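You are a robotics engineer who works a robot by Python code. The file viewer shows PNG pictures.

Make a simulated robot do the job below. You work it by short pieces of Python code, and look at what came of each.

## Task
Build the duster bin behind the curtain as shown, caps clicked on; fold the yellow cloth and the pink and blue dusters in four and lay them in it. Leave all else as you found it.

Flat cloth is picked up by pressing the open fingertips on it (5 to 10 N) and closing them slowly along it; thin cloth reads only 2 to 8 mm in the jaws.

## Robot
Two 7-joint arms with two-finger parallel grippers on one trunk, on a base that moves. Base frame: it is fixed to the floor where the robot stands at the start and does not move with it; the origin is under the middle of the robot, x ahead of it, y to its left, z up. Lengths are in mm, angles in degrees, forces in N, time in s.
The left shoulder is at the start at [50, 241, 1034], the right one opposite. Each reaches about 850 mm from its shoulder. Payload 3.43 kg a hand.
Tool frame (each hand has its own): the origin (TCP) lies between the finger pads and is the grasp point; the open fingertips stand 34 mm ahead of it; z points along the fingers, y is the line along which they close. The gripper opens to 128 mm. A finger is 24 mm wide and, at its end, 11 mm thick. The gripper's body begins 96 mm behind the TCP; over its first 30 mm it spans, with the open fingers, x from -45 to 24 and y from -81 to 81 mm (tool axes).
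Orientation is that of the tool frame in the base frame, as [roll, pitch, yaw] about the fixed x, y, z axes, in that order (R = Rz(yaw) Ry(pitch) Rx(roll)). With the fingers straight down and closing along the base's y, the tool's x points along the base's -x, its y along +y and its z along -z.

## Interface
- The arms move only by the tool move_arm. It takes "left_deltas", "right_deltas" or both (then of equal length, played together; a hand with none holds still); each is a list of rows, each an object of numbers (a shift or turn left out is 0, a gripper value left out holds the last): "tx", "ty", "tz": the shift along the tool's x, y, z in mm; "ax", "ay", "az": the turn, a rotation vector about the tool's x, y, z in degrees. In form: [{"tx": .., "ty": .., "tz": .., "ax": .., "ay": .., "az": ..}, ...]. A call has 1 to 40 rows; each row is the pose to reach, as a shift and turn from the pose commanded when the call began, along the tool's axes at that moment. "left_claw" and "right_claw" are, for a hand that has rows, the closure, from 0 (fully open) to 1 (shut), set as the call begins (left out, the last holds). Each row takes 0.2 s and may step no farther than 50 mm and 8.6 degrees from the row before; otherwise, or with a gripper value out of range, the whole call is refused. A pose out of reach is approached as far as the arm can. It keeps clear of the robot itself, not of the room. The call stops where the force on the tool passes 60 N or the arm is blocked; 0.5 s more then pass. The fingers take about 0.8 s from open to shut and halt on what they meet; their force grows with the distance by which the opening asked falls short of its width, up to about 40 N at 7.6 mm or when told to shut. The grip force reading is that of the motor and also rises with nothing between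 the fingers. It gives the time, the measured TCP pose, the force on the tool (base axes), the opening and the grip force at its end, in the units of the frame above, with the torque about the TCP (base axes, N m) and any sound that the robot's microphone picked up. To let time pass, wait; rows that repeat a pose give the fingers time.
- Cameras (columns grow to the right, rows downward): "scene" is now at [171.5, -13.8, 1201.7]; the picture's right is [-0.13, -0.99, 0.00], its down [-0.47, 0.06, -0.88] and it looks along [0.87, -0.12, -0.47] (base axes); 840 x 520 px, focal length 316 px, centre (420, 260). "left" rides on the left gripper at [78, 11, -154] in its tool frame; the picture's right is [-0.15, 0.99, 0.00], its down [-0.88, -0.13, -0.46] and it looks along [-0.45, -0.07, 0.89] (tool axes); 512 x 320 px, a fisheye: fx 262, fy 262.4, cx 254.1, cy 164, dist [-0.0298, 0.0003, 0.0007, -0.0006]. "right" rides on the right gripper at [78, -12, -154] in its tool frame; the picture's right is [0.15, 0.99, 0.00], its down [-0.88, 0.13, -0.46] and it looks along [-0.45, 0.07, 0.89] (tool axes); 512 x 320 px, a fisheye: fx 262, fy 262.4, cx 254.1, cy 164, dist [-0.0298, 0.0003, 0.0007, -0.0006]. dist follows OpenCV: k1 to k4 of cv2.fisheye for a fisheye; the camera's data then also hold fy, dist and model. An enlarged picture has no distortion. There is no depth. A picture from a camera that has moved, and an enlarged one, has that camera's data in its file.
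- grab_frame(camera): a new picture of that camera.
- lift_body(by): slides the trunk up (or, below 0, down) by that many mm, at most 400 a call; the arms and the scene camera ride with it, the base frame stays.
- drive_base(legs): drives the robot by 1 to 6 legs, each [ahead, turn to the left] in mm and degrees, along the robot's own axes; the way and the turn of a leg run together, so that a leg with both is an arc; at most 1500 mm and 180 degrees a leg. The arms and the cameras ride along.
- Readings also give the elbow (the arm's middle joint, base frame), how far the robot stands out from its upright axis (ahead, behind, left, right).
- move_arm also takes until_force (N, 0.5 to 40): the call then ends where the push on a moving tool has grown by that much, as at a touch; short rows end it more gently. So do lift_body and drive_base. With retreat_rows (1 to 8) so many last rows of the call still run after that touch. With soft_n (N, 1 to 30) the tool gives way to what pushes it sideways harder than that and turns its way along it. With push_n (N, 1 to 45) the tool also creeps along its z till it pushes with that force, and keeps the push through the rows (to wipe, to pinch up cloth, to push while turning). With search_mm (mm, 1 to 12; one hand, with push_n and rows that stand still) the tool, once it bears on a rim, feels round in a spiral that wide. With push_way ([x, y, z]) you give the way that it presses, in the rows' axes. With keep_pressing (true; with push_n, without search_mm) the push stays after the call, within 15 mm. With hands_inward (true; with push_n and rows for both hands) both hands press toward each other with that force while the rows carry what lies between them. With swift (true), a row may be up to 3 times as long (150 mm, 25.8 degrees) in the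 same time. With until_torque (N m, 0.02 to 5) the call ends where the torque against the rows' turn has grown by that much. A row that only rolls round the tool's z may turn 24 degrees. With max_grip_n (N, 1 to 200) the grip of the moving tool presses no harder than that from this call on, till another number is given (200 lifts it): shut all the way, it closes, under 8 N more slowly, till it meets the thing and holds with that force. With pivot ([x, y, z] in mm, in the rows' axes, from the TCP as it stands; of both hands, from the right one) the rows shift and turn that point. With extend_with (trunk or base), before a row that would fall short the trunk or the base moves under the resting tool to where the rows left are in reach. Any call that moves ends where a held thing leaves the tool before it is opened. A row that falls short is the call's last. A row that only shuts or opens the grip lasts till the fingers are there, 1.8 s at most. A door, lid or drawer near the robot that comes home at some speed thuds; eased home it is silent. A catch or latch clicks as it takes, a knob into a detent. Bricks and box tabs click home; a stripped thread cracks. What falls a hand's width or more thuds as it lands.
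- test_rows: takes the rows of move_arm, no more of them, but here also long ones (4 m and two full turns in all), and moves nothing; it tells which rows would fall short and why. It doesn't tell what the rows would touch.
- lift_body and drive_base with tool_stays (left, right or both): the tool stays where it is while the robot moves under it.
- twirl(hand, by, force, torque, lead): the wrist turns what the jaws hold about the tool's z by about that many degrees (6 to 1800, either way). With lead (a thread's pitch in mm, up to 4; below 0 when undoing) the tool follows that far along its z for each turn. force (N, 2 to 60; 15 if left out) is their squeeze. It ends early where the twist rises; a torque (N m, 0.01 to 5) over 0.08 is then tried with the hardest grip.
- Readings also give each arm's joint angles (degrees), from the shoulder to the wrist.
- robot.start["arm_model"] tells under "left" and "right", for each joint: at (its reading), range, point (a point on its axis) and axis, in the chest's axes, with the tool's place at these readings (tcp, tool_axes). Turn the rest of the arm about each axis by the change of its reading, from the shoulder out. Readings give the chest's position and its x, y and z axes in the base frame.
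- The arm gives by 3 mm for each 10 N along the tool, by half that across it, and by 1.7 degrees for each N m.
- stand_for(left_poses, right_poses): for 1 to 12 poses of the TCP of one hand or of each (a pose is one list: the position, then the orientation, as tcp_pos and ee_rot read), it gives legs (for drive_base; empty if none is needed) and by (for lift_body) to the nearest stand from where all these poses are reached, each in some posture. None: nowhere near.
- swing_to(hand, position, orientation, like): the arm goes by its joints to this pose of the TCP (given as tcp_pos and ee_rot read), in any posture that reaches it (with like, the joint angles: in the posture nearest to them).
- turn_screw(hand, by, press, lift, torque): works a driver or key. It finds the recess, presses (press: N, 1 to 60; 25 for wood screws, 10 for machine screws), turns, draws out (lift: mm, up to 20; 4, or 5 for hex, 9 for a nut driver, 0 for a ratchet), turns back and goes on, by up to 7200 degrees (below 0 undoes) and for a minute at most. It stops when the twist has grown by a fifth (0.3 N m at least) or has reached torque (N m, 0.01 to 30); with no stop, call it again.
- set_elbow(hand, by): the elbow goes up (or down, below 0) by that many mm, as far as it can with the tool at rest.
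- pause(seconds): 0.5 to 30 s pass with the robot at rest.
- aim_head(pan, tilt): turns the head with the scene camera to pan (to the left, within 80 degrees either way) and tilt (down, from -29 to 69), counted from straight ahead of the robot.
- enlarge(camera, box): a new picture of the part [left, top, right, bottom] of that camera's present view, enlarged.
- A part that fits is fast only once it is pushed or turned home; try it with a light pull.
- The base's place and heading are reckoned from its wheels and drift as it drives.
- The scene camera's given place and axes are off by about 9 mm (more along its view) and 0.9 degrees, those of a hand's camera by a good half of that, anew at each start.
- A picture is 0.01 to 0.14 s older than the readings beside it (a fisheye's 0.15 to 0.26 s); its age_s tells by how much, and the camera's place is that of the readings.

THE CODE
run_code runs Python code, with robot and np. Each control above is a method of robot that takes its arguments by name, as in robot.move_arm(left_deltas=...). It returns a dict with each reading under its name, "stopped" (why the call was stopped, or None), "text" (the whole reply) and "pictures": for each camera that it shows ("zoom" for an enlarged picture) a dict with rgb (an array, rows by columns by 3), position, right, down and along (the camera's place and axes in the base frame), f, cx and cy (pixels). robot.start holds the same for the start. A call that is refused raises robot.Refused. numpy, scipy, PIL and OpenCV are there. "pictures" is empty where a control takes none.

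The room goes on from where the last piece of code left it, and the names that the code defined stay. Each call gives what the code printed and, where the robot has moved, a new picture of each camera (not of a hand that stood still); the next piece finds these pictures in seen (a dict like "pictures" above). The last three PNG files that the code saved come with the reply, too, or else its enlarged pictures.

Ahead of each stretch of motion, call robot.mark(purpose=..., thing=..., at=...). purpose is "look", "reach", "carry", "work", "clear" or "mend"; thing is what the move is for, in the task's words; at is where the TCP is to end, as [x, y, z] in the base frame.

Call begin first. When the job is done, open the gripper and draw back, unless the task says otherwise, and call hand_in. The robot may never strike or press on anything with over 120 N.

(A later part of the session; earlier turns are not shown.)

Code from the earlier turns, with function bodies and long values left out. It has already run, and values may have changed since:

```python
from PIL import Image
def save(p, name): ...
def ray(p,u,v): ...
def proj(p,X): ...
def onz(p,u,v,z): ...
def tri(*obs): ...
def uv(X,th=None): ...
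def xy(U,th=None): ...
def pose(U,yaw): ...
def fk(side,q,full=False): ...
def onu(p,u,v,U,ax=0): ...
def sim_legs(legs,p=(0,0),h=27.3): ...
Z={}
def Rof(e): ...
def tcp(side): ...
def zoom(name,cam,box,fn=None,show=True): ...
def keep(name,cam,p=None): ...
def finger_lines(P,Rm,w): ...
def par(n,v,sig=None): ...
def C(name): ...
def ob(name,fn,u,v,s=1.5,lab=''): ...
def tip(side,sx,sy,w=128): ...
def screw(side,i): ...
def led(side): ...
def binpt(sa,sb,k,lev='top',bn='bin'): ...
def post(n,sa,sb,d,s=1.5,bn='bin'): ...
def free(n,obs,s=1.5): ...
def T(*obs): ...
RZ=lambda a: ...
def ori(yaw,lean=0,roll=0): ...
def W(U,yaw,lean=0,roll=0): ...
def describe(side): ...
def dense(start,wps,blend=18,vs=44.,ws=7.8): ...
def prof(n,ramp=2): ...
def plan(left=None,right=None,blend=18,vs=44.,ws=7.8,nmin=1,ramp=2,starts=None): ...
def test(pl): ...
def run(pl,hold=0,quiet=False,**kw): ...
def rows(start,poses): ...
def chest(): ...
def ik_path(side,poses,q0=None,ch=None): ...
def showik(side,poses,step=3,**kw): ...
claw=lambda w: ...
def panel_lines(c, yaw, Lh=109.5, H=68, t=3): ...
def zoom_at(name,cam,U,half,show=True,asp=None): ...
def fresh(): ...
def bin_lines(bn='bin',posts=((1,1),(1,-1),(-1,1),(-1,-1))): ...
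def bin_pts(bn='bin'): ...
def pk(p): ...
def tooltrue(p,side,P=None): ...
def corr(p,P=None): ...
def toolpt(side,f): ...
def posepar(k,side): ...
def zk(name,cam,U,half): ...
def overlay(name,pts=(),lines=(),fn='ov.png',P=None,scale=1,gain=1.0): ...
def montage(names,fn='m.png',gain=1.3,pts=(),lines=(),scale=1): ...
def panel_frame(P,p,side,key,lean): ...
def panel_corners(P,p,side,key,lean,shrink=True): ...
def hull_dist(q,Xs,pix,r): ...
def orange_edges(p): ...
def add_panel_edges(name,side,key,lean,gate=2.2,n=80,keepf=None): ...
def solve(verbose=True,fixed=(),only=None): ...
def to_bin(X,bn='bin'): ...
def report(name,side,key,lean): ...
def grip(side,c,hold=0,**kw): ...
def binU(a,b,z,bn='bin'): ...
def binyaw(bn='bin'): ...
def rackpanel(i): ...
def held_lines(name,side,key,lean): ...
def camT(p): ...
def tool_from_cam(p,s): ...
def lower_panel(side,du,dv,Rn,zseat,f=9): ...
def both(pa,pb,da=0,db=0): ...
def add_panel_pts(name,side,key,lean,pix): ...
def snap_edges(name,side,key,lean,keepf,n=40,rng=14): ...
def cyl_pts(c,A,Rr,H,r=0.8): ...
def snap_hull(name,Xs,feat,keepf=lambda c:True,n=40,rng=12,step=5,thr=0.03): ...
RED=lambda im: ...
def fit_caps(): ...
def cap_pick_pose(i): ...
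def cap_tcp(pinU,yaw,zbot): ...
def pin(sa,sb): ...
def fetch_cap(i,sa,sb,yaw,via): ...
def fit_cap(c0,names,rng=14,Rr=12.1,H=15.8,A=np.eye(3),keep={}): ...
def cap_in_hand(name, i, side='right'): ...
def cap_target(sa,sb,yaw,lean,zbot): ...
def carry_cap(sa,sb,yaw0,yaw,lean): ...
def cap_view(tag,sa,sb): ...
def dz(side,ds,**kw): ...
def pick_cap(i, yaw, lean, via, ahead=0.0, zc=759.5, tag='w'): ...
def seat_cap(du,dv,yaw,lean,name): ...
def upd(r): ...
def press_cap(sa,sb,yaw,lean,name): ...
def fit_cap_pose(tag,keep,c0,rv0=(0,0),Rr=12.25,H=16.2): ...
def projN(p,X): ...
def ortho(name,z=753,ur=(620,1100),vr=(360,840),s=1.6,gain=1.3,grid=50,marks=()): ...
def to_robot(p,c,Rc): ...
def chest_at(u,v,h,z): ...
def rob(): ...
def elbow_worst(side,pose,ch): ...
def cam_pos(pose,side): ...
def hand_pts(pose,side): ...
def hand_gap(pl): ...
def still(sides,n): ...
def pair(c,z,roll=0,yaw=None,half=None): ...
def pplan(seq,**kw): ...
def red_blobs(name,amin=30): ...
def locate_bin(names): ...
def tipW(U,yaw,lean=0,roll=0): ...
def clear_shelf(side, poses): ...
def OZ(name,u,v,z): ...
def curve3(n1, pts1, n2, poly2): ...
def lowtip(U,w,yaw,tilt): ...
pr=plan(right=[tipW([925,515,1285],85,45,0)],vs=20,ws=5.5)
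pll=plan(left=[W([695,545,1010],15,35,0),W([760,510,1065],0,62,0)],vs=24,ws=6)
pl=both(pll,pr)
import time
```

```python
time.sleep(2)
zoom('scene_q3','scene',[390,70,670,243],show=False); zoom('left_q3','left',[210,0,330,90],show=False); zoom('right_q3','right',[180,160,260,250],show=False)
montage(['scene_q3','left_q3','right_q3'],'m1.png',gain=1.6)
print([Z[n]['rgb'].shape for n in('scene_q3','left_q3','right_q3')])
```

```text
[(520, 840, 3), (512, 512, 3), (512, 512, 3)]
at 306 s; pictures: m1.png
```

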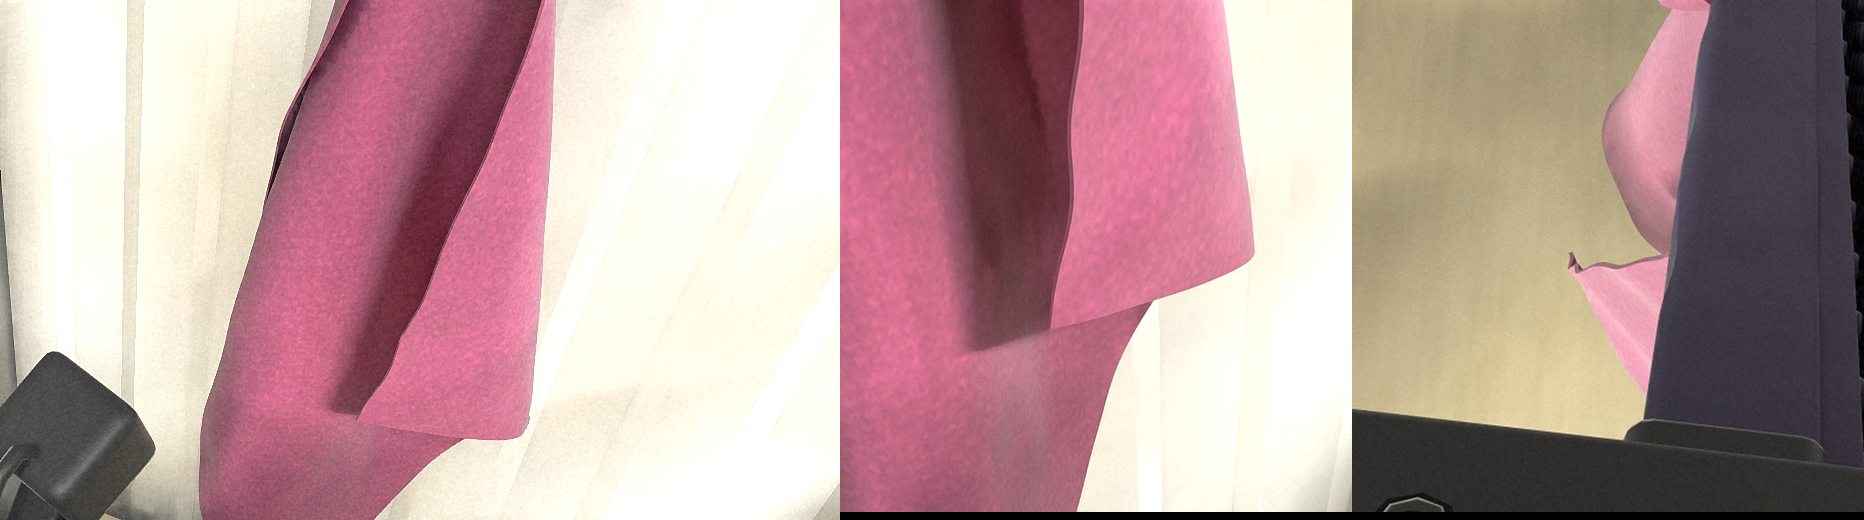

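```python
print('corner',T(('scene_q3',357,420),('left_q3',1050-840,328),('right_q3',1571-1352,253)))
print('corner s-l',T(('scene_q3',357,420),('left_q3',1050-840,328)))
print('corner s-r',T(('scene_q3',357,420),('right_q3',1571-1352,253)))
hem=[(210,328),(213,300),(216,270),(225,240),(231,205),(230,160),(231,120),(238,70),(242,20),(242,0)]
for x in curve3('scene_q3',[(385,376),(399,340),(425,290),(450,230),(480,170),(500,110)],'left_q3',hem): print(x)
print('bottom hem')
for x in curve3('scene_q3',[(400,426),(450,436),(500,439),(526,432)],'left_q3',[(210,328),(260,313),(320,298),(380,277),(413,256)]): print(x)
print('pleat',OZ('right_q3',250,135,1000),OZ('right_q3',250,135,1050),OZ('right_q3',310,250,1050))
```

```text
corner (array([ 875.3,  499.2, 1079.2]), [0.3, 0.5, 0.4])
corner s-l (array([ 872.6,  498.7, 1081. ]), [0.1, 0.1])
corner s-r (array([ 875.4,  499.5, 1078.8]), [0.2, 0.2])
(array([ 873.8,  491.6, 1105.6]), np.float64(0.2))
(array([ 872.8,  489.5, 1124.2]), np.float64(0.2))
(array([ 879.7,  485.9, 1144.2]), np.float64(7.7))
(array([ 963. ,  498.6, 1131. ]), np.float64(94.6))
(array([1107.1,  518.7, 1102.3]), np.float64(157.3))
(array([1355.1,  560.8, 1051. ]), np.float64(214.8))
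bottom hem
(array([ 888.2,  482.9, 1073.7]), np.float64(0.1))
(array([ 894.3,  461.7, 1072.5]), np.float64(0.3))
(array([ 921.3,  443.5, 1060.3]), np.float64(0.0))
(array([1086.7,  442.3,  957.1]), np.float64(0.1))
pleat [ 878.   553.2 1000. ] [ 880.5  541.3 1050. ] [ 901.1  505.9 1050. ]
at 306 s; pictures: none, as the robot has not moved
```

```python
seq=[tipW([842,492,1118],-14,70,0),tipW([892,473,1111],-22,70,0)]
pl=plan(left=seq,vs=20,ws=5,blend=8)
test(pl); o=showik('left',pl['left'],step=2); print([elbow_worst('left',p,chest())[1] for p in pl['left']])
print(hand_gap(both(pl,{'right':[tcp('right')]})))
assert max(elbow_worst('left',p,chest())[1] for p in pl['left'])<777
robot.mark(purpose='reach',thing='pink duster',at=[float(x) for x in seq[-1][0]])
r=run(pl,left_claw=claw(44))
fresh()
zk('left_q4','left',[885,480,1115],70); zk('scene_q4','scene',[885,480,1115],90)
montage(['scene_q4','left_q4','cur_right'],'m1.png',gain=1.6)
```

```text
9 rows: every row is in reach
0 tcp [ 764.  509. 1070.] q [  82.   12.  -85.  129. -151.   68.   69.] elb [ 397.  767. 1142.] wr [ 555.  514. 1179.] err 0.0
2 tcp [ 784.  505. 1095.] q [  83.   13.  -83.  125. -148.   59.   64.] elb [ 394.  770. 1152.] wr [ 570.  530. 1192.] err 0.0
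4 tcp [ 808.  500. 1124.] q [  86.   13.  -82.  119. -142.   48.   57.] elb [ 394.  771. 1164.] wr [ 593.  550. 1207.] err 0.0
6 tcp [ 844.  490. 1125.] q [  88.    9.  -84.  109. -135.   37.   48.] elb [ 411.  762. 1176.] wr [ 635.  563. 1206.] err 0.0
8 tcp [ 862.  485. 1123.] q [  90.    7.  -87.  103. -129.   31.   43.] elb [ 423.  756. 1185.] wr [ 657.  568. 1203.] err 0.0
[770, 771, 773, 773, 773, 769, 763, 758, 756]
[206, 195, 176, 157, 138, 126, 120, 117, 112]
t 308.0 n 9 stopped: None ["left joints allow a turn about the tool's z of: [270.0, -170.0]", 'stops so far: 1']
   left uv=[ 862.3  485.5 1122.6] yaw=-21.5 lean=70.2 roll=0.1 F=[-0.9 -5.4  1.1] M=[0.43, 0.09, 0.58] w=43.6 g=0.0 elbow=[ 422.1  755.2 1185. ] q=[89.9, 6.8, -86.6, 103.6, -130.4, 31.1, 44.2]
at 308 s; pictures: scene, left, m1.png
```

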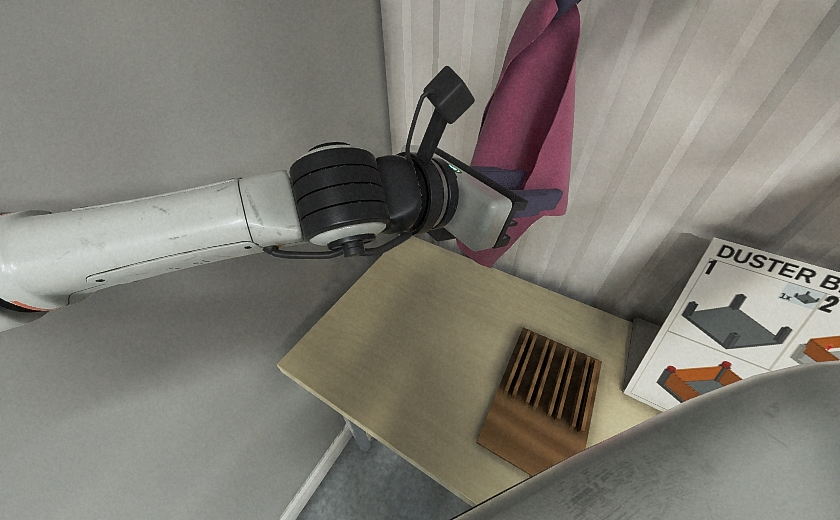

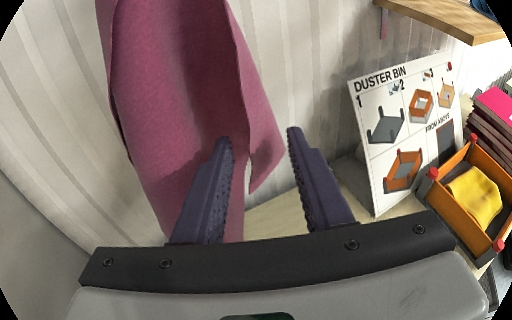

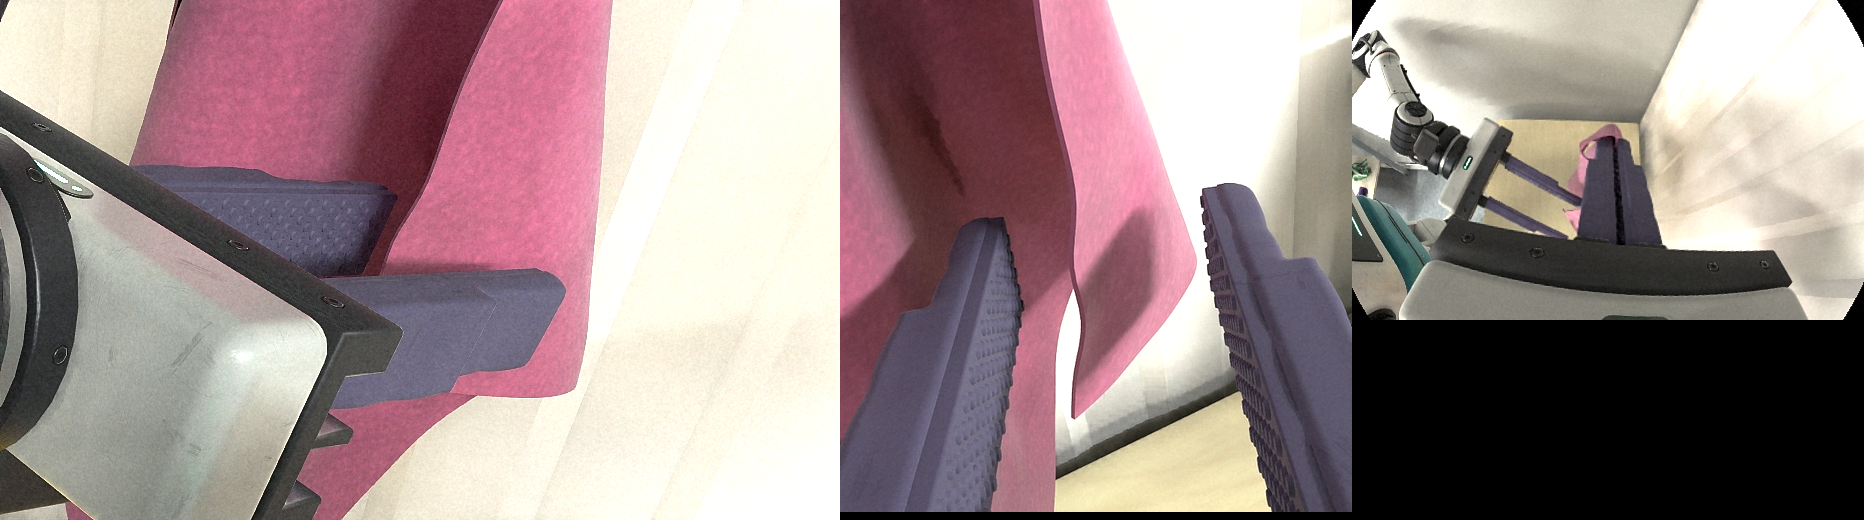

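```python
r=grip('left',1,max_grip_n=30)
def tipof(p): return uv(p[0]+p[1][:,2]*34)
pl=plan(left=[tipW([800,490,1120],-10,38,0),tipW([745,520,1125],0,2,0)],right=[tipW([935,520,1225],45,18,0),tipW([927,520,1125],0,-5,0)],vs=24,ws=6,blend=18)
test(pl); print(hand_gap(pl)); print([round(np.linalg.norm(tipof(a)-tipof(b))) for a,b in zip(pl['left'],pl['right'])])
print([elbow_worst('left',p,chest())[1] for p in pl['left']])
o=showik('right',pl['right'],step=4); print(clear_shelf('right',pl['right']))
```

```text
t 309.7 n 1 stopped: None ['left_mean force: [-3.71, -4.91, 1.24]', 'right_mean force: [1.09, -1.71, 1.85]', "left joints allow a turn about the tool's z of: [270.0, -170.0]", 'stops so far: 1']
   left uv=[ 862.5  485.5 1122.5] yaw=-21.5 lean=70.2 roll=0.0 F=[-0.8 -6.1  1.4] M=[0.47, 0.16, 0.69] w=2.0 g=40.2 elbow=[ 423.   755.7 1185. ] q=[89.9, 6.8, -86.6, 103.6, -130.4, 31.2, 44.2]
19 rows: every row is in reach
[112, 110, 106, 98, 86, 75, 68, 64, 62, 61, 59, 59, 55, 49, 45, 43, 42, 42, 42]
[180, 177, 172, 169, 168, 167, 168, 170, 172, 171, 170, 168, 168, 169, 171, 173, 177, 180, 182]
[756, 756, 755, 753, 751, 748, 744, 739, 734, 728, 721, 714, 707, 699, 690, 682, 673, 666, 663]
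0 tcp [ 923.  492. 1307.] q [147.  71. -99. 103. -66.  85.  11.] elb [ 916.   99. 1284.] wr [ 906.  329. 1477.] err 0.0
4 tcp [ 925.  501. 1284.] q [ 148.   61. -104.  101.  -69.   92.   31.] elb [ 911.  132. 1322.] wr [ 882.  384. 1484.] err 0.0
8 tcp [ 927.  511. 1258.] q [ 146.   50. -110.   93.  -68.   99.   48.] elb [ 901.  181. 1357.] wr [ 876.  454. 1481.] err 0.0
12 tcp [ 929.  516. 1215.] q [ 141.   47. -114.   89.  -63.  101.   66.] elb [ 903.  207. 1356.] wr [ 902.  493. 1449.] err 0.0
16 tcp [ 930.  519. 1170.] q [ 136.   45. -118.   84.  -57.   99.   83.] elb [ 911.  224. 1344.] wr [ 940.  516. 1406.] err 0.0
18 tcp [ 930.  520. 1159.] q [ 135.   45. -119.   83.  -56.   99.   87.] elb [ 913.  227. 1339.] wr [ 951.  520. 1394.] err 0.0
(-5, array([ 913.,  227., 1339.]), array([ 135.,   45., -119.,   83.,  -56.,   99.,   87.]), np.float64(0.0))
at 310 s; pictures: scene, left
```

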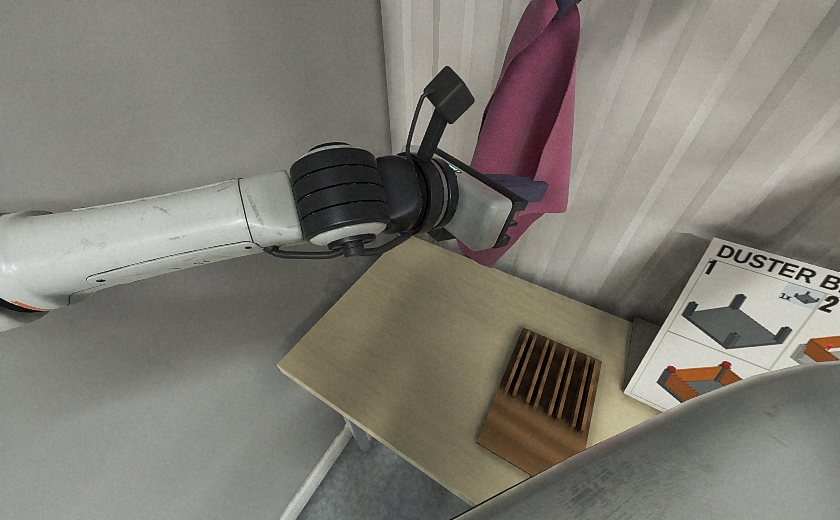

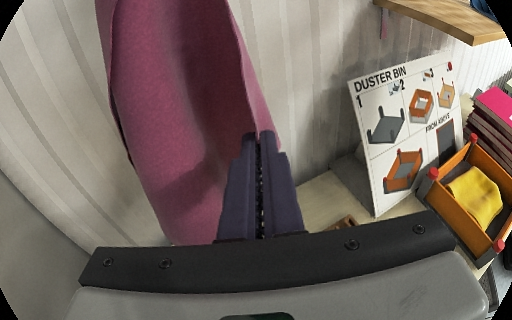

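```python
robot.mark(purpose='work',thing='pink duster',at=[float(x) for x in pl['right'][-1][0]])
r=run(pl)
time.sleep(2.5)
fresh()
zk('scene_q5','scene',[835,520,980],200)
montage(['scene_q5','cur_left','cur_right'],'m1.png',gain=1.5)
```

```text
t 314.2 n 19 stopped: None ["left joints allow a turn about the tool's z of: [200.0, -140.0]", "right joints allow a turn about the tool's z of: [90.0, -260.0]", 'stops so far: 1']
   left uv=[ 743.5  520.3 1159.2] yaw=-0.4 lean=2.1 roll=0.1 F=[ 1.2 -0.4 -2.3] M=[-0.0, 0.2, -0.06] w=2.0 g=40.0 elbow=[ 473.8  655.8 1332. ] q=[119.3, -11.9, -82.9, 68.9, -64.4, 98.5, 30.5]
   right uv=[ 930.3  520.3 1158.7] yaw=-0.0 lean=-4.6 roll=0.2 F=[ 0.5 -0.2  1.1] M=[0.1, -0.19, 0.24] w=2.0 g=39.8 elbow=[ 913.8  226.  1339. ] q=[135.0, 45.6, -119.1, 83.7, -56.2, 98.7, 87.2]
at 316 s; pictures: scene, right, left, m1.png
```

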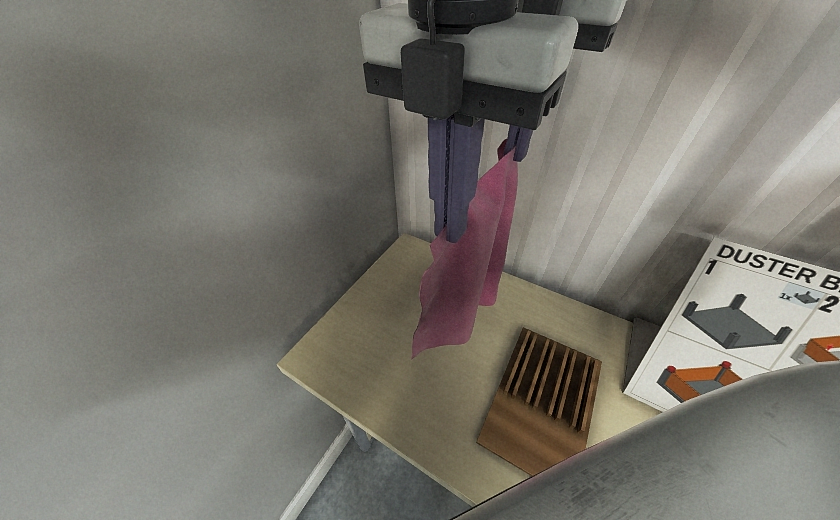

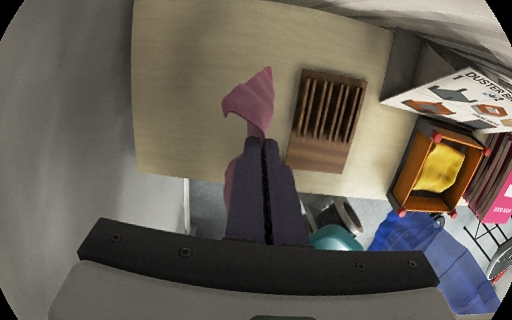

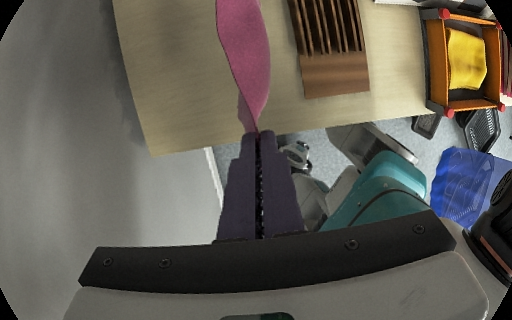

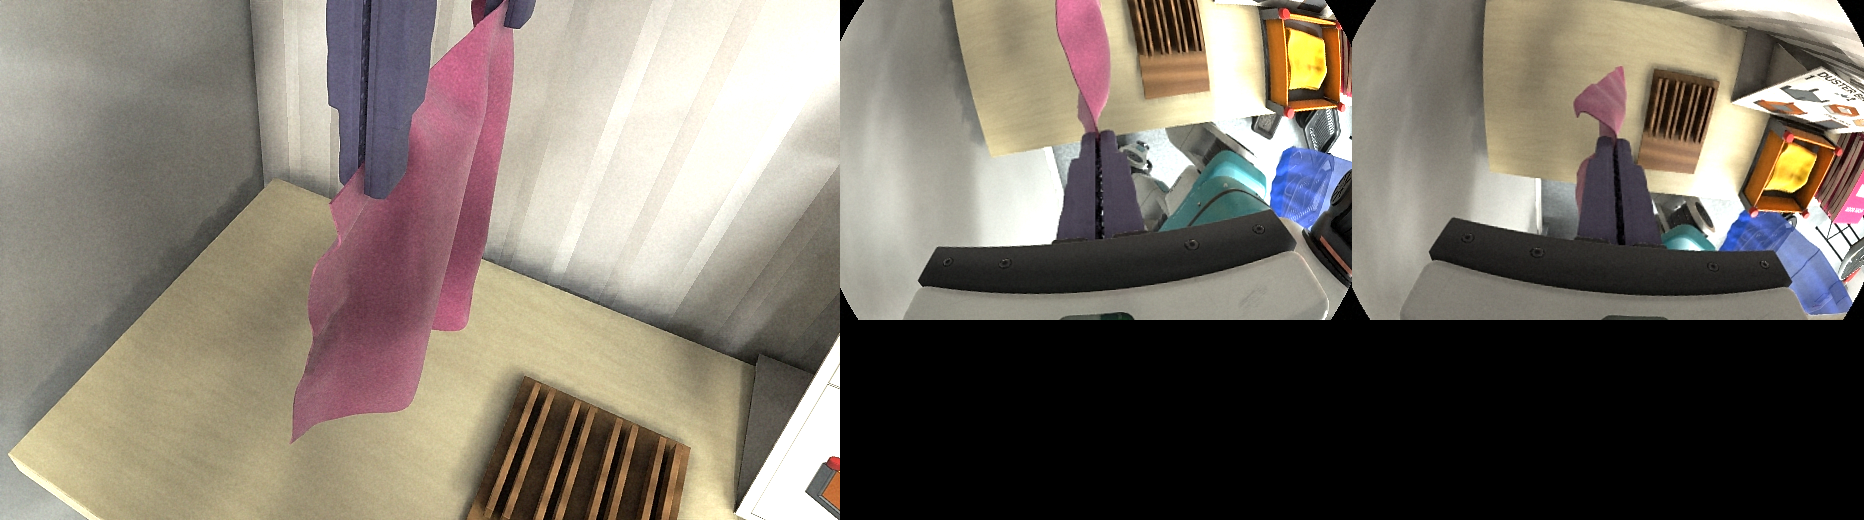

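```python
zoom('left_q6','left',[170,0,320,150],show=False); zoom('right_q6','right',[190,50,310,170],show=False); zoom('scene_q6','scene',[380,120,560,375],show=False)
print([Z[n]['rgb'].shape for n in('scene_q6','left_q6','right_q6')])
montage(['scene_q6','left_q6','right_q6'],'m1.png',gain=1.6)
```

```text
[(520, 840, 3), (512, 512, 3), (512, 512, 3)]
at 316 s; pictures: m1.png
```

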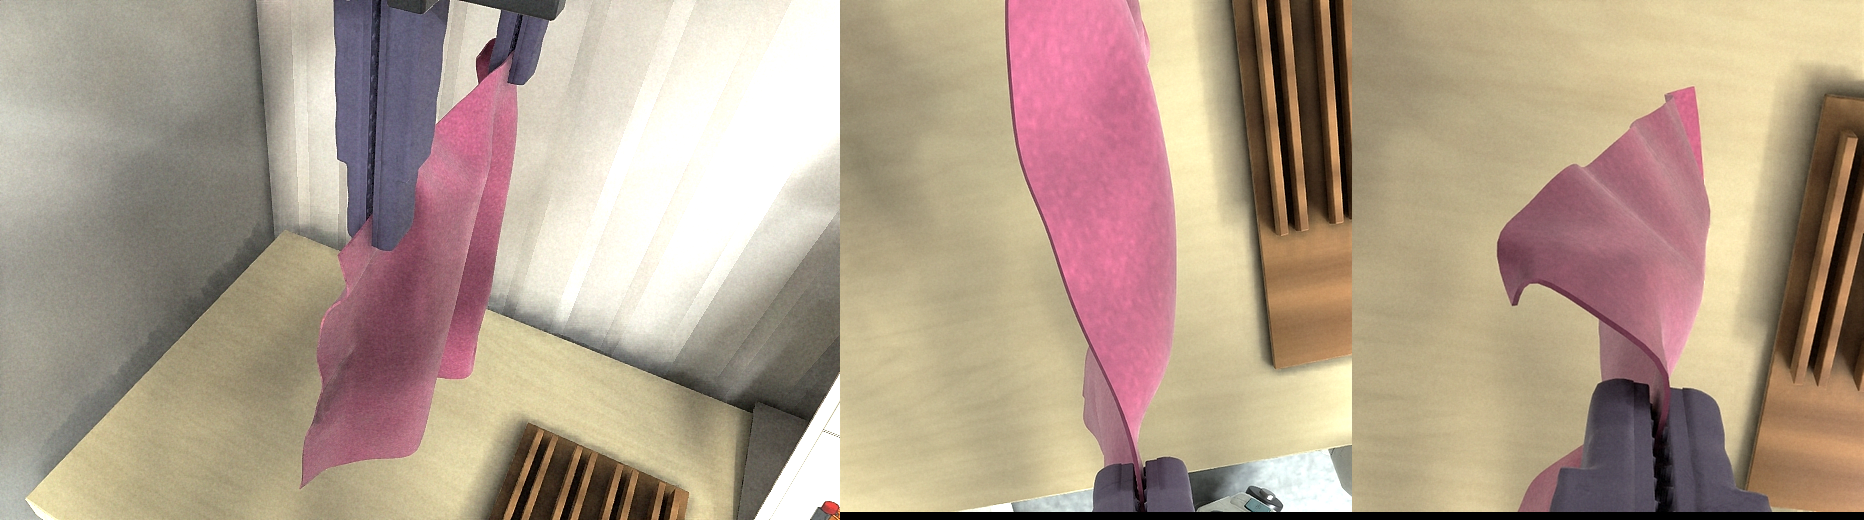

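```python
print([OZ('left_q6',u-840,v,1135).round() for u,v in[(1138,465),(1090,345),(1050,240),(1020,165),(1008,60),(1007,0)]])
print('far bottom',T(('scene_q6',471,376),('right_q6',1693-1352,88)))
print('far top',T(('scene_q6',490,39),('right_q6',1515-1352,305)))
print('near bottom',[onu(C('scene_q6'),302,488,U).round() for U in(690,705,720)], [OZ('left_q6',1088-840,420,z).round() for z in(820,840,860)])
print('near top',[onu(C('scene_q6'),339,253,U).round() for U in(690,705,720)])
print('wave',[OZ('scene_q6',418,450,z).round() for z in(820,840,860)],[OZ('left_q6',1175-840,290,z).round() for z in(820,840,860)])
for c,x in [('L',(30,497)),('B',(285,230))]: print(c,OZ('scene_q6',*x,750))
print('rack',OZ('scene_q6',528,423,774))
```

```text
[array([ 758.,  520., 1135.]), array([ 791.,  528., 1135.]), array([ 817.,  533., 1135.]), array([ 833.,  536., 1135.]), array([ 853.,  534., 1135.]), array([ 863.,  532., 1135.])]
far bottom (array([944.4, 499.8, 787.5]), [0.6, 0.6])
far top (array([ 956.1,  549.2, 1132.1]), [1.0, 1.0])
near bottom [array([690., 538., 927.]), array([705., 549., 890.]), array([720., 560., 854.])] [array([695., 566., 820.]), array([700., 564., 840.]), array([705., 562., 860.])]
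near top [array([ 690.,  512., 1156.]), array([ 705.,  521., 1140.]), array([ 720.,  529., 1124.])]
wave [array([819., 502., 820.]), array([807., 499., 840.]), array([796., 495., 860.])] [array([772., 494., 820.]), array([774., 495., 840.]), array([776., 495., 860.])]
L [616.  809.5 750. ]
B [1070.4  821.2  750. ]
rack [930.8 430.1 774. ]
at 316 s; pictures: none, as the robot has not moved
```

```python
def duo(v,z,roll=0,uL=743,uR=929,dvR=0,dzL=0,yaw=0):
    return tipW([uL,v,z+dzL],yaw,2,roll),tipW([uR,v+dvR,z],yaw,-3,roll)
seq=[duo(478,1070),duo(505,1025),duo(590,980,2),duo(675,915,6),duo(730,845,10)]
pl=pplan(seq,vs=26,blend=14)
test(pl); print(min(hand_gap(pl)),[elbow_worst('left',p,chest()) for p in pl['left']][::3],elbow_worst('left',pl['left'][-1],chest()),elbow_worst('right',pl['right'][-1],chest()))
o=showik('right',pl['right'],step=4)
```

```text
18 rows: every row is in reach
41 [(523, 663), (502, 665), (490, 697), (492, 722), (501, 736), (514, 741)] (521, 740) (563, 517)
0 tcp [ 930.  515. 1152.] q [ 135.   47. -120.   86.  -57.   98.   88.] elb [ 915.  220. 1336.] wr [ 949.  515. 1387.] err 0.0
4 tcp [ 931.  497. 1073.] q [ 131.   54. -123.   98.  -64.   89.   91.] elb [ 930.  197. 1307.] wr [ 943.  497. 1308.] err 0.0
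8 tcp [ 931.  581. 1018.] q [ 120.   41. -122.   86.  -64.   79.   90.] elb [ 927.  276. 1295.] wr [ 943.  573. 1253.] err 0.0
12 tcp [931. 661. 957.] q [ 108.   30. -121.   71.  -64.   70.   87.] elb [ 914.  347. 1259.] wr [ 943.  638. 1191.] err 0.0
16 tcp [931. 719. 885.] q [  96.   21. -119.   55.  -64.   62.   82.] elb [ 893.  397. 1206.] wr [ 943.  680. 1118.] err 0.0
17 tcp [931. 724. 878.] q [  95.   20. -119.   54.  -64.   62.   82.] elb [ 890.  401. 1200.] wr [ 943.  683. 1111.] err 0.0
at 316 s; pictures: scene
```

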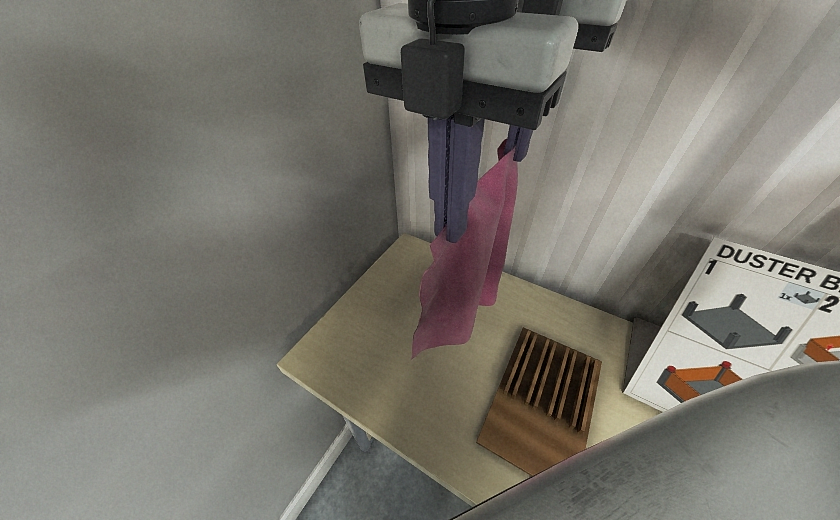

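```python
robot.mark(purpose='work',thing='pink duster',at=[float(x) for x in pl['right'][-1][0]])
r=run(pl)
fresh()
zk('scene_q7','scene',[835,610,770],150)
montage(['scene_q7','cur_left','cur_right'],'m1.png',gain=1.5)
Image.fromarray(np.hstack([ortho(n,ur=(620,1060),vr=(400,820),s=1.3,gain=1.5) for n in('scene_q7','cur_left','cur_right')])).save('o.png')
```

```text
t 319.5 n 18 stopped: None ["left joints allow a turn about the tool's z of: [190.0, -150.0]", "right joints allow a turn about the tool's z of: [100.0, -250.0]", 'stops so far: 1']
   left uv=[741.7 724.2 878.2] yaw=0.6 lean=1.9 roll=10.1 F=[-0.2  0.4 -0.9] M=[-0.15, -0.12, 0.01] w=2.0 g=39.7 elbow=[ 450.8  735.3 1196. ] q=[93.6, 0.1, -109.8, 70.7, -90.3, 73.6, 17.8]
   right uv=[929.8 723.8 877.7] yaw=-0.5 lean=-3.5 roll=10.0 F=[ 0.1 -0.8  1.7] M=[0.11, -0.21, 0.14] w=2.0 g=40.2 elbow=[ 891.6  399.9 1197. ] q=[94.4, 20.0, -117.9, 53.4, -65.2, 62.3, 81.6]
at 320 s; pictures: scene, right, left, m1.png, o.png
```

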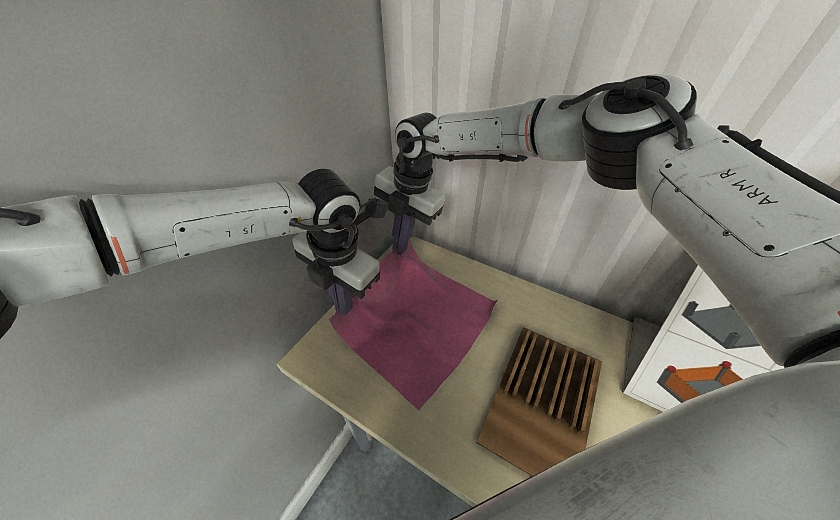

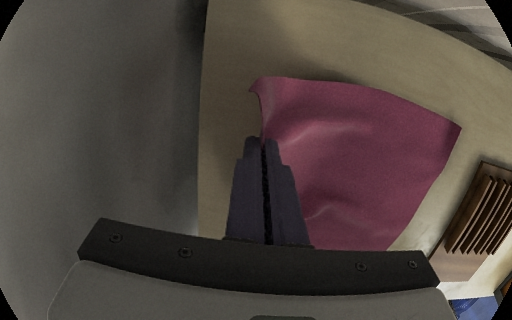

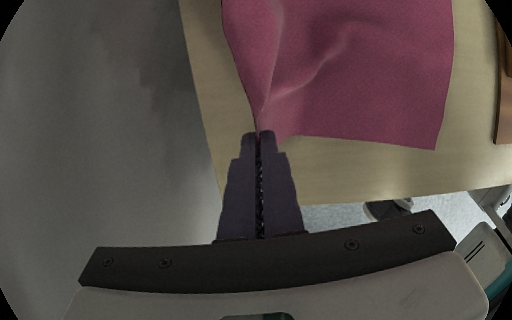

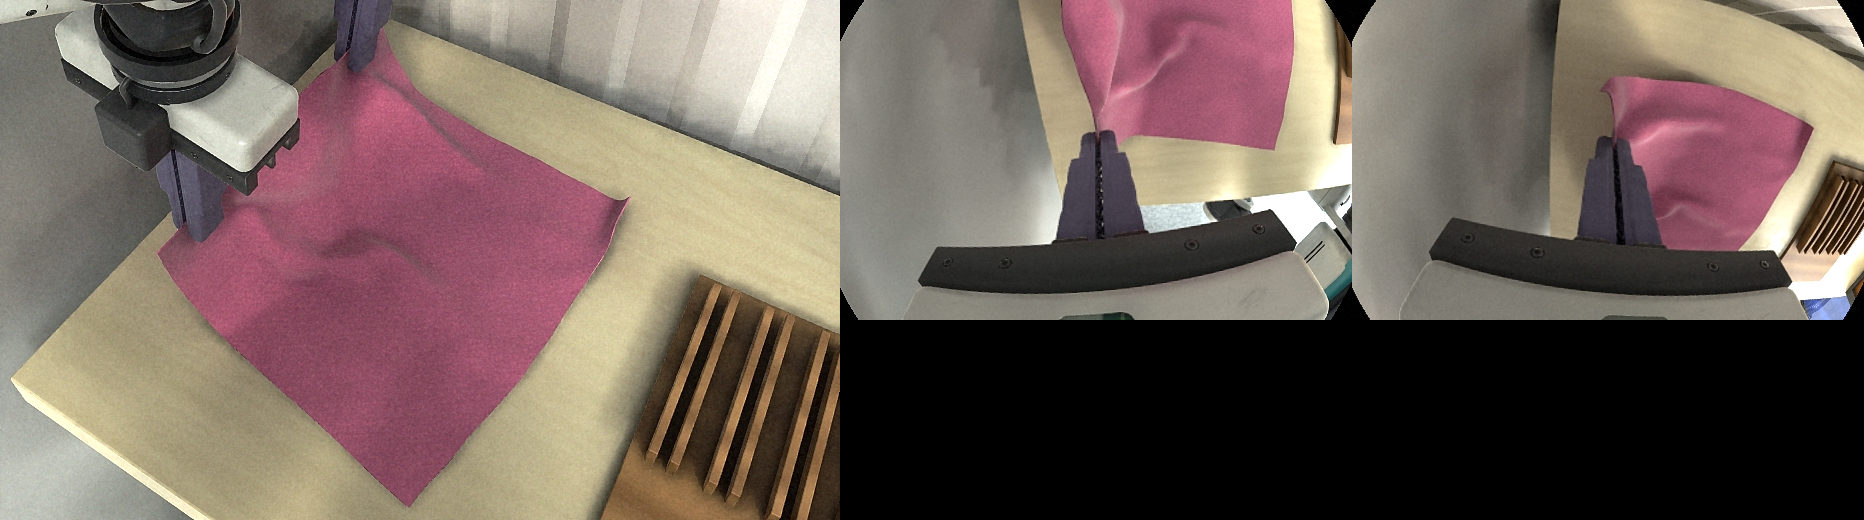

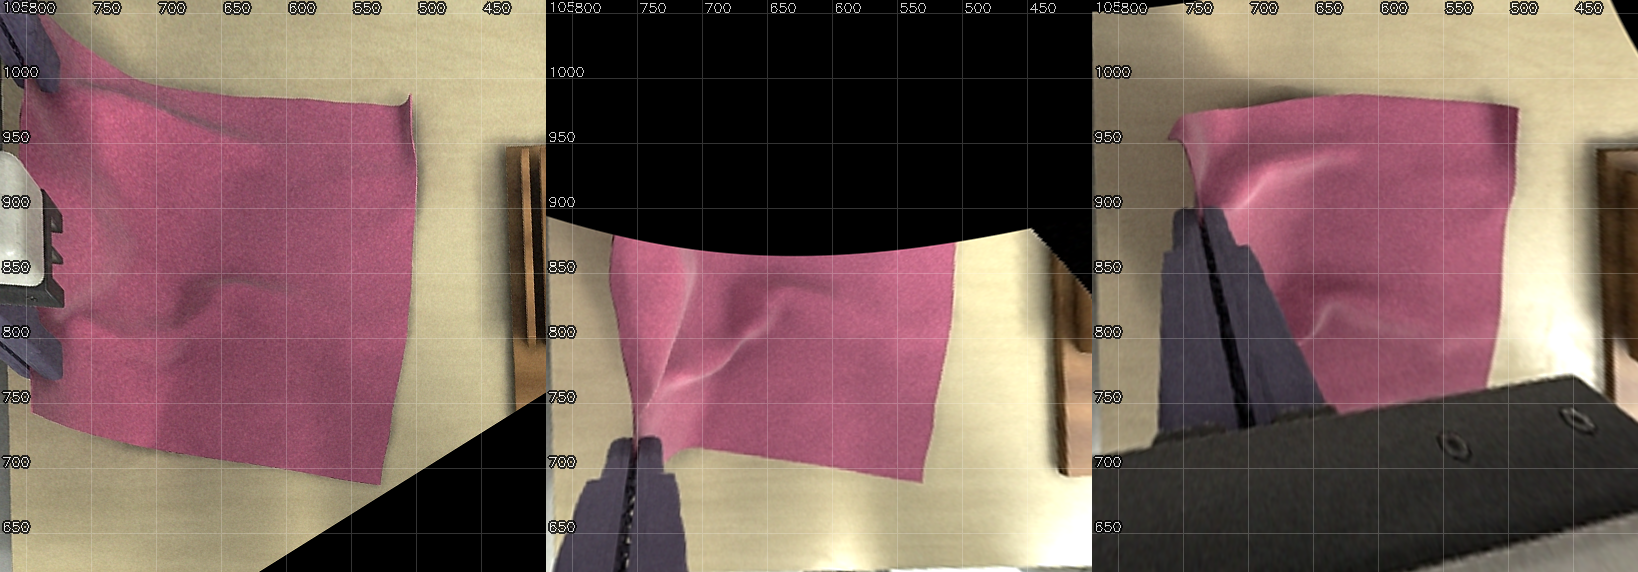

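```python
def duo2(v,z,roll,f):
    return tipW([743-13*f,v+17*f,z],-6*f,2,roll),tipW([929-16*f,v-19*f,z],-6*f,-3,roll)
seq=[duo2(675,864,15,0.3),duo2(625,857,20,0.6),duo2(580,832,25,0.85),duo2(549,800,28,1),duo2(534,773,30,1)]
pl=pplan(seq,vs=22,blend=10)
test(pl); print(min(hand_gap(pl)),max(elbow_worst('left',p,chest())[1] for p in pl['left']))
o=showik('right',pl['right'],step=4); o=showik('left',pl['left'],step=4); print(clear_shelf('right',pl['right']))
```

```text
14 rows: left hand would fall short: row 12, 13, 14 (row 12: the arm would meet the robot's body; short by 10.0 mm and 1.0 degrees; no clear posture reaches the last pose from here; it does with the base -100.0 mm ahead and 0.0 to the left and the trunk moved by -150.0; it does with the tool turned by [-14.0, -2.0, -6.0] degrees about the base axes; with extend_with the robot looks for a place from which the rows are in reach)
37 739
0 tcp [929. 717. 880.] q [  95.   22. -118.   57.  -66.   61.   83.] elb [ 898.  391. 1202.] wr [ 943.  674. 1111.] err 0.0
4 tcp [924. 639. 894.] q [ 105.   41. -124.   89.  -77.   49.   98.] elb [ 940.  292. 1235.] wr [ 932.  570. 1119.] err 0.0
8 tcp [916. 557. 866.] q [ 107.   59. -131.  110.  -97.   38.  111.] elb [ 953.  195. 1221.] wr [ 919.  459. 1081.] err 0.0
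12 tcp [913. 502. 809.] q [  98.   70. -135.  115. -119.   28.  121.] elb [ 947.  142. 1187.] wr [ 911.  385. 1014.] err 0.0
13 tcp [913. 498. 802.] q [  97.   70. -135.  115. -122.   26.  122.] elb [ 947.  139. 1184.] wr [ 911.  380. 1007.] err 0.0
0 tcp [741. 718. 880.] q [  94.   -0. -110.   72.  -91.   74.   19.] elb [ 452.  734. 1199.] wr [ 733.  674. 1112.] err 0.0
4 tcp [736. 650. 893.] q [  98.   -6. -111.   83.  -95.   77.   34.] elb [ 474.  711. 1220.] wr [ 725.  581. 1119.] err 0.0
8 tcp [730. 581. 862.] q [  97.  -17. -115.   86. -101.   79.   48.] elb [ 513.  664. 1209.] wr [ 713.  483. 1076.] err 0.0
12 tcp [727. 537. 808.] q [  77.  -22. -112.   81. -121.   93.   50.] elb [ 521.  636. 1112.] wr [ 708.  422. 1013.] err 0.0
13 tcp [727. 534. 802.] q [  74.  -22. -111.   80. -124.   94.   50.] elb [ 519.  633. 1099.] wr [ 708.  418. 1007.] err 0.0
(-31, array([ 947.,  139., 1184.]), array([  97.,   70., -135.,  115., -122.,   26.,  122.]), np.float64(0.0))
at 320 s; pictures: scene
```

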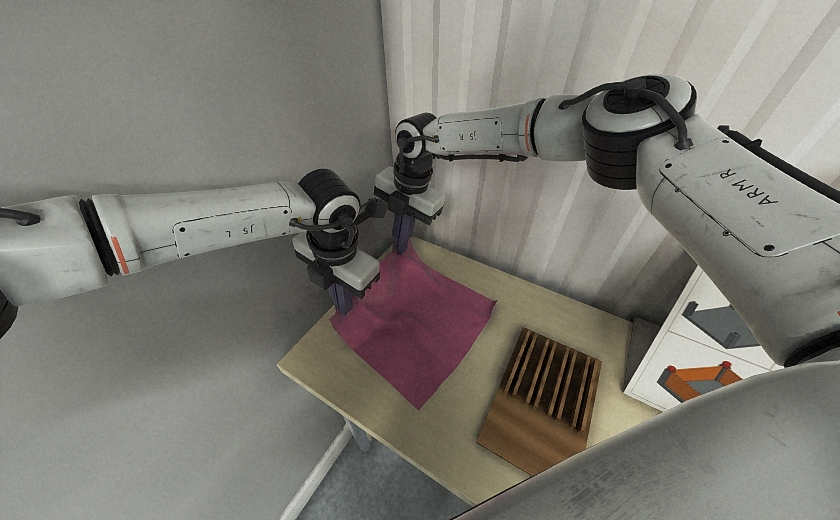

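```python
def shelf_gap(side,poses):
    o=ik_path(side,poses); 
    def dbox(p,lo,hi): return np.linalg.norm(np.maximum(np.maximum(np.array(lo)-p,p-np.array(hi)),0))
    return round(min(min(dbox(e+(w-e)*t,[875,-430,1139],[1110,118,1161])-(64-14*t) for t in(0,.25,.5,.75,1)) for q,e,w,er in o)),o[-1][1].round()
for rl in (10,4,0):
    seq=[duo2(675,864,10,0.3),duo2(625,857,(10+rl)/2,0.6),duo2(580,832,rl,0.85),duo2(551,800,rl,1),duo2(537,771,rl,1)]
    pl=pplan(seq,vs=22,blend=10)
    test(pl); print(rl,min(hand_gap(pl)),max(elbow_worst('left',p,chest())[1] for p in pl['left']),shelf_gap('right',pl['right']))
```

```text
14 rows: every row is in reach
10 39 740 (57, array([ 954.,  228., 1212.]))
14 rows: every row is in reach
4 39 740 (83, array([ 951.,  254., 1215.]))
14 rows: every row is in reach
0 39 740 (99, array([ 948.,  272., 1214.]))
at 320 s; pictures: scene
```

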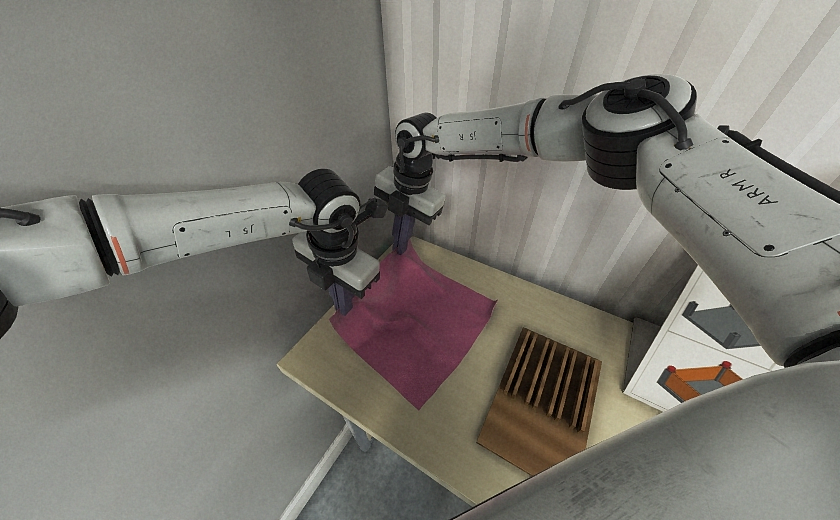

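```python
rl=10
seq=[duo2(675,864,10,0.3),duo2(625,857,10,0.6),duo2(580,832,rl,0.85),duo2(552,800,rl,1),duo2(538,774,rl,1)]
pl=pplan(seq,vs=22,blend=10)
robot.mark(purpose='work',thing='pink duster',at=[float(x) for x in pl['right'][-1][0]])
r=run(pl)
fresh()
zk('scene_q8','scene',[835,580,770],130)
montage(['scene_q8','cur_left','cur_right'],'m1.png',gain=1.5)
Image.fromarray(np.hstack([ortho(n,ur=(620,1060),vr=(400,820),s=1.3,gain=1.5) for n in('scene_q8','cur_left','cur_right')])).save('o.png')
```

```text
t 322.9 n 14 stopped: None ["left joints allow a turn about the tool's z of: [210.0, -130.0]", "right joints allow a turn about the tool's z of: [60.0, -280.0]", 'stops so far: 1']
   left uv=[727.3 549.2 808. ] yaw=-5.5 lean=2.0 roll=10.0 F=[-1.9  0.9  0.5] M=[-0.21, -0.43, -0.02] w=2.0 g=40.2 elbow=[ 503.2  679.3 1169. ] q=[88.9, -14.2, -115.8, 83.1, -97.6, 69.3, 41.1]
   right uv=[914.4 512.9 808.2] yaw=-6.7 lean=-2.9 roll=9.9 F=[-0.2  2.6  1.9] M=[-0.73, -0.31, 0.23] w=2.0 g=39.9 elbow=[ 955.7  213.1 1191. ] q=[95.9, 56.9, -124.9, 104.4, -95.0, 50.0, 108.5]
at 323 s; pictures: scene, right, left, m1.png, o.png
```

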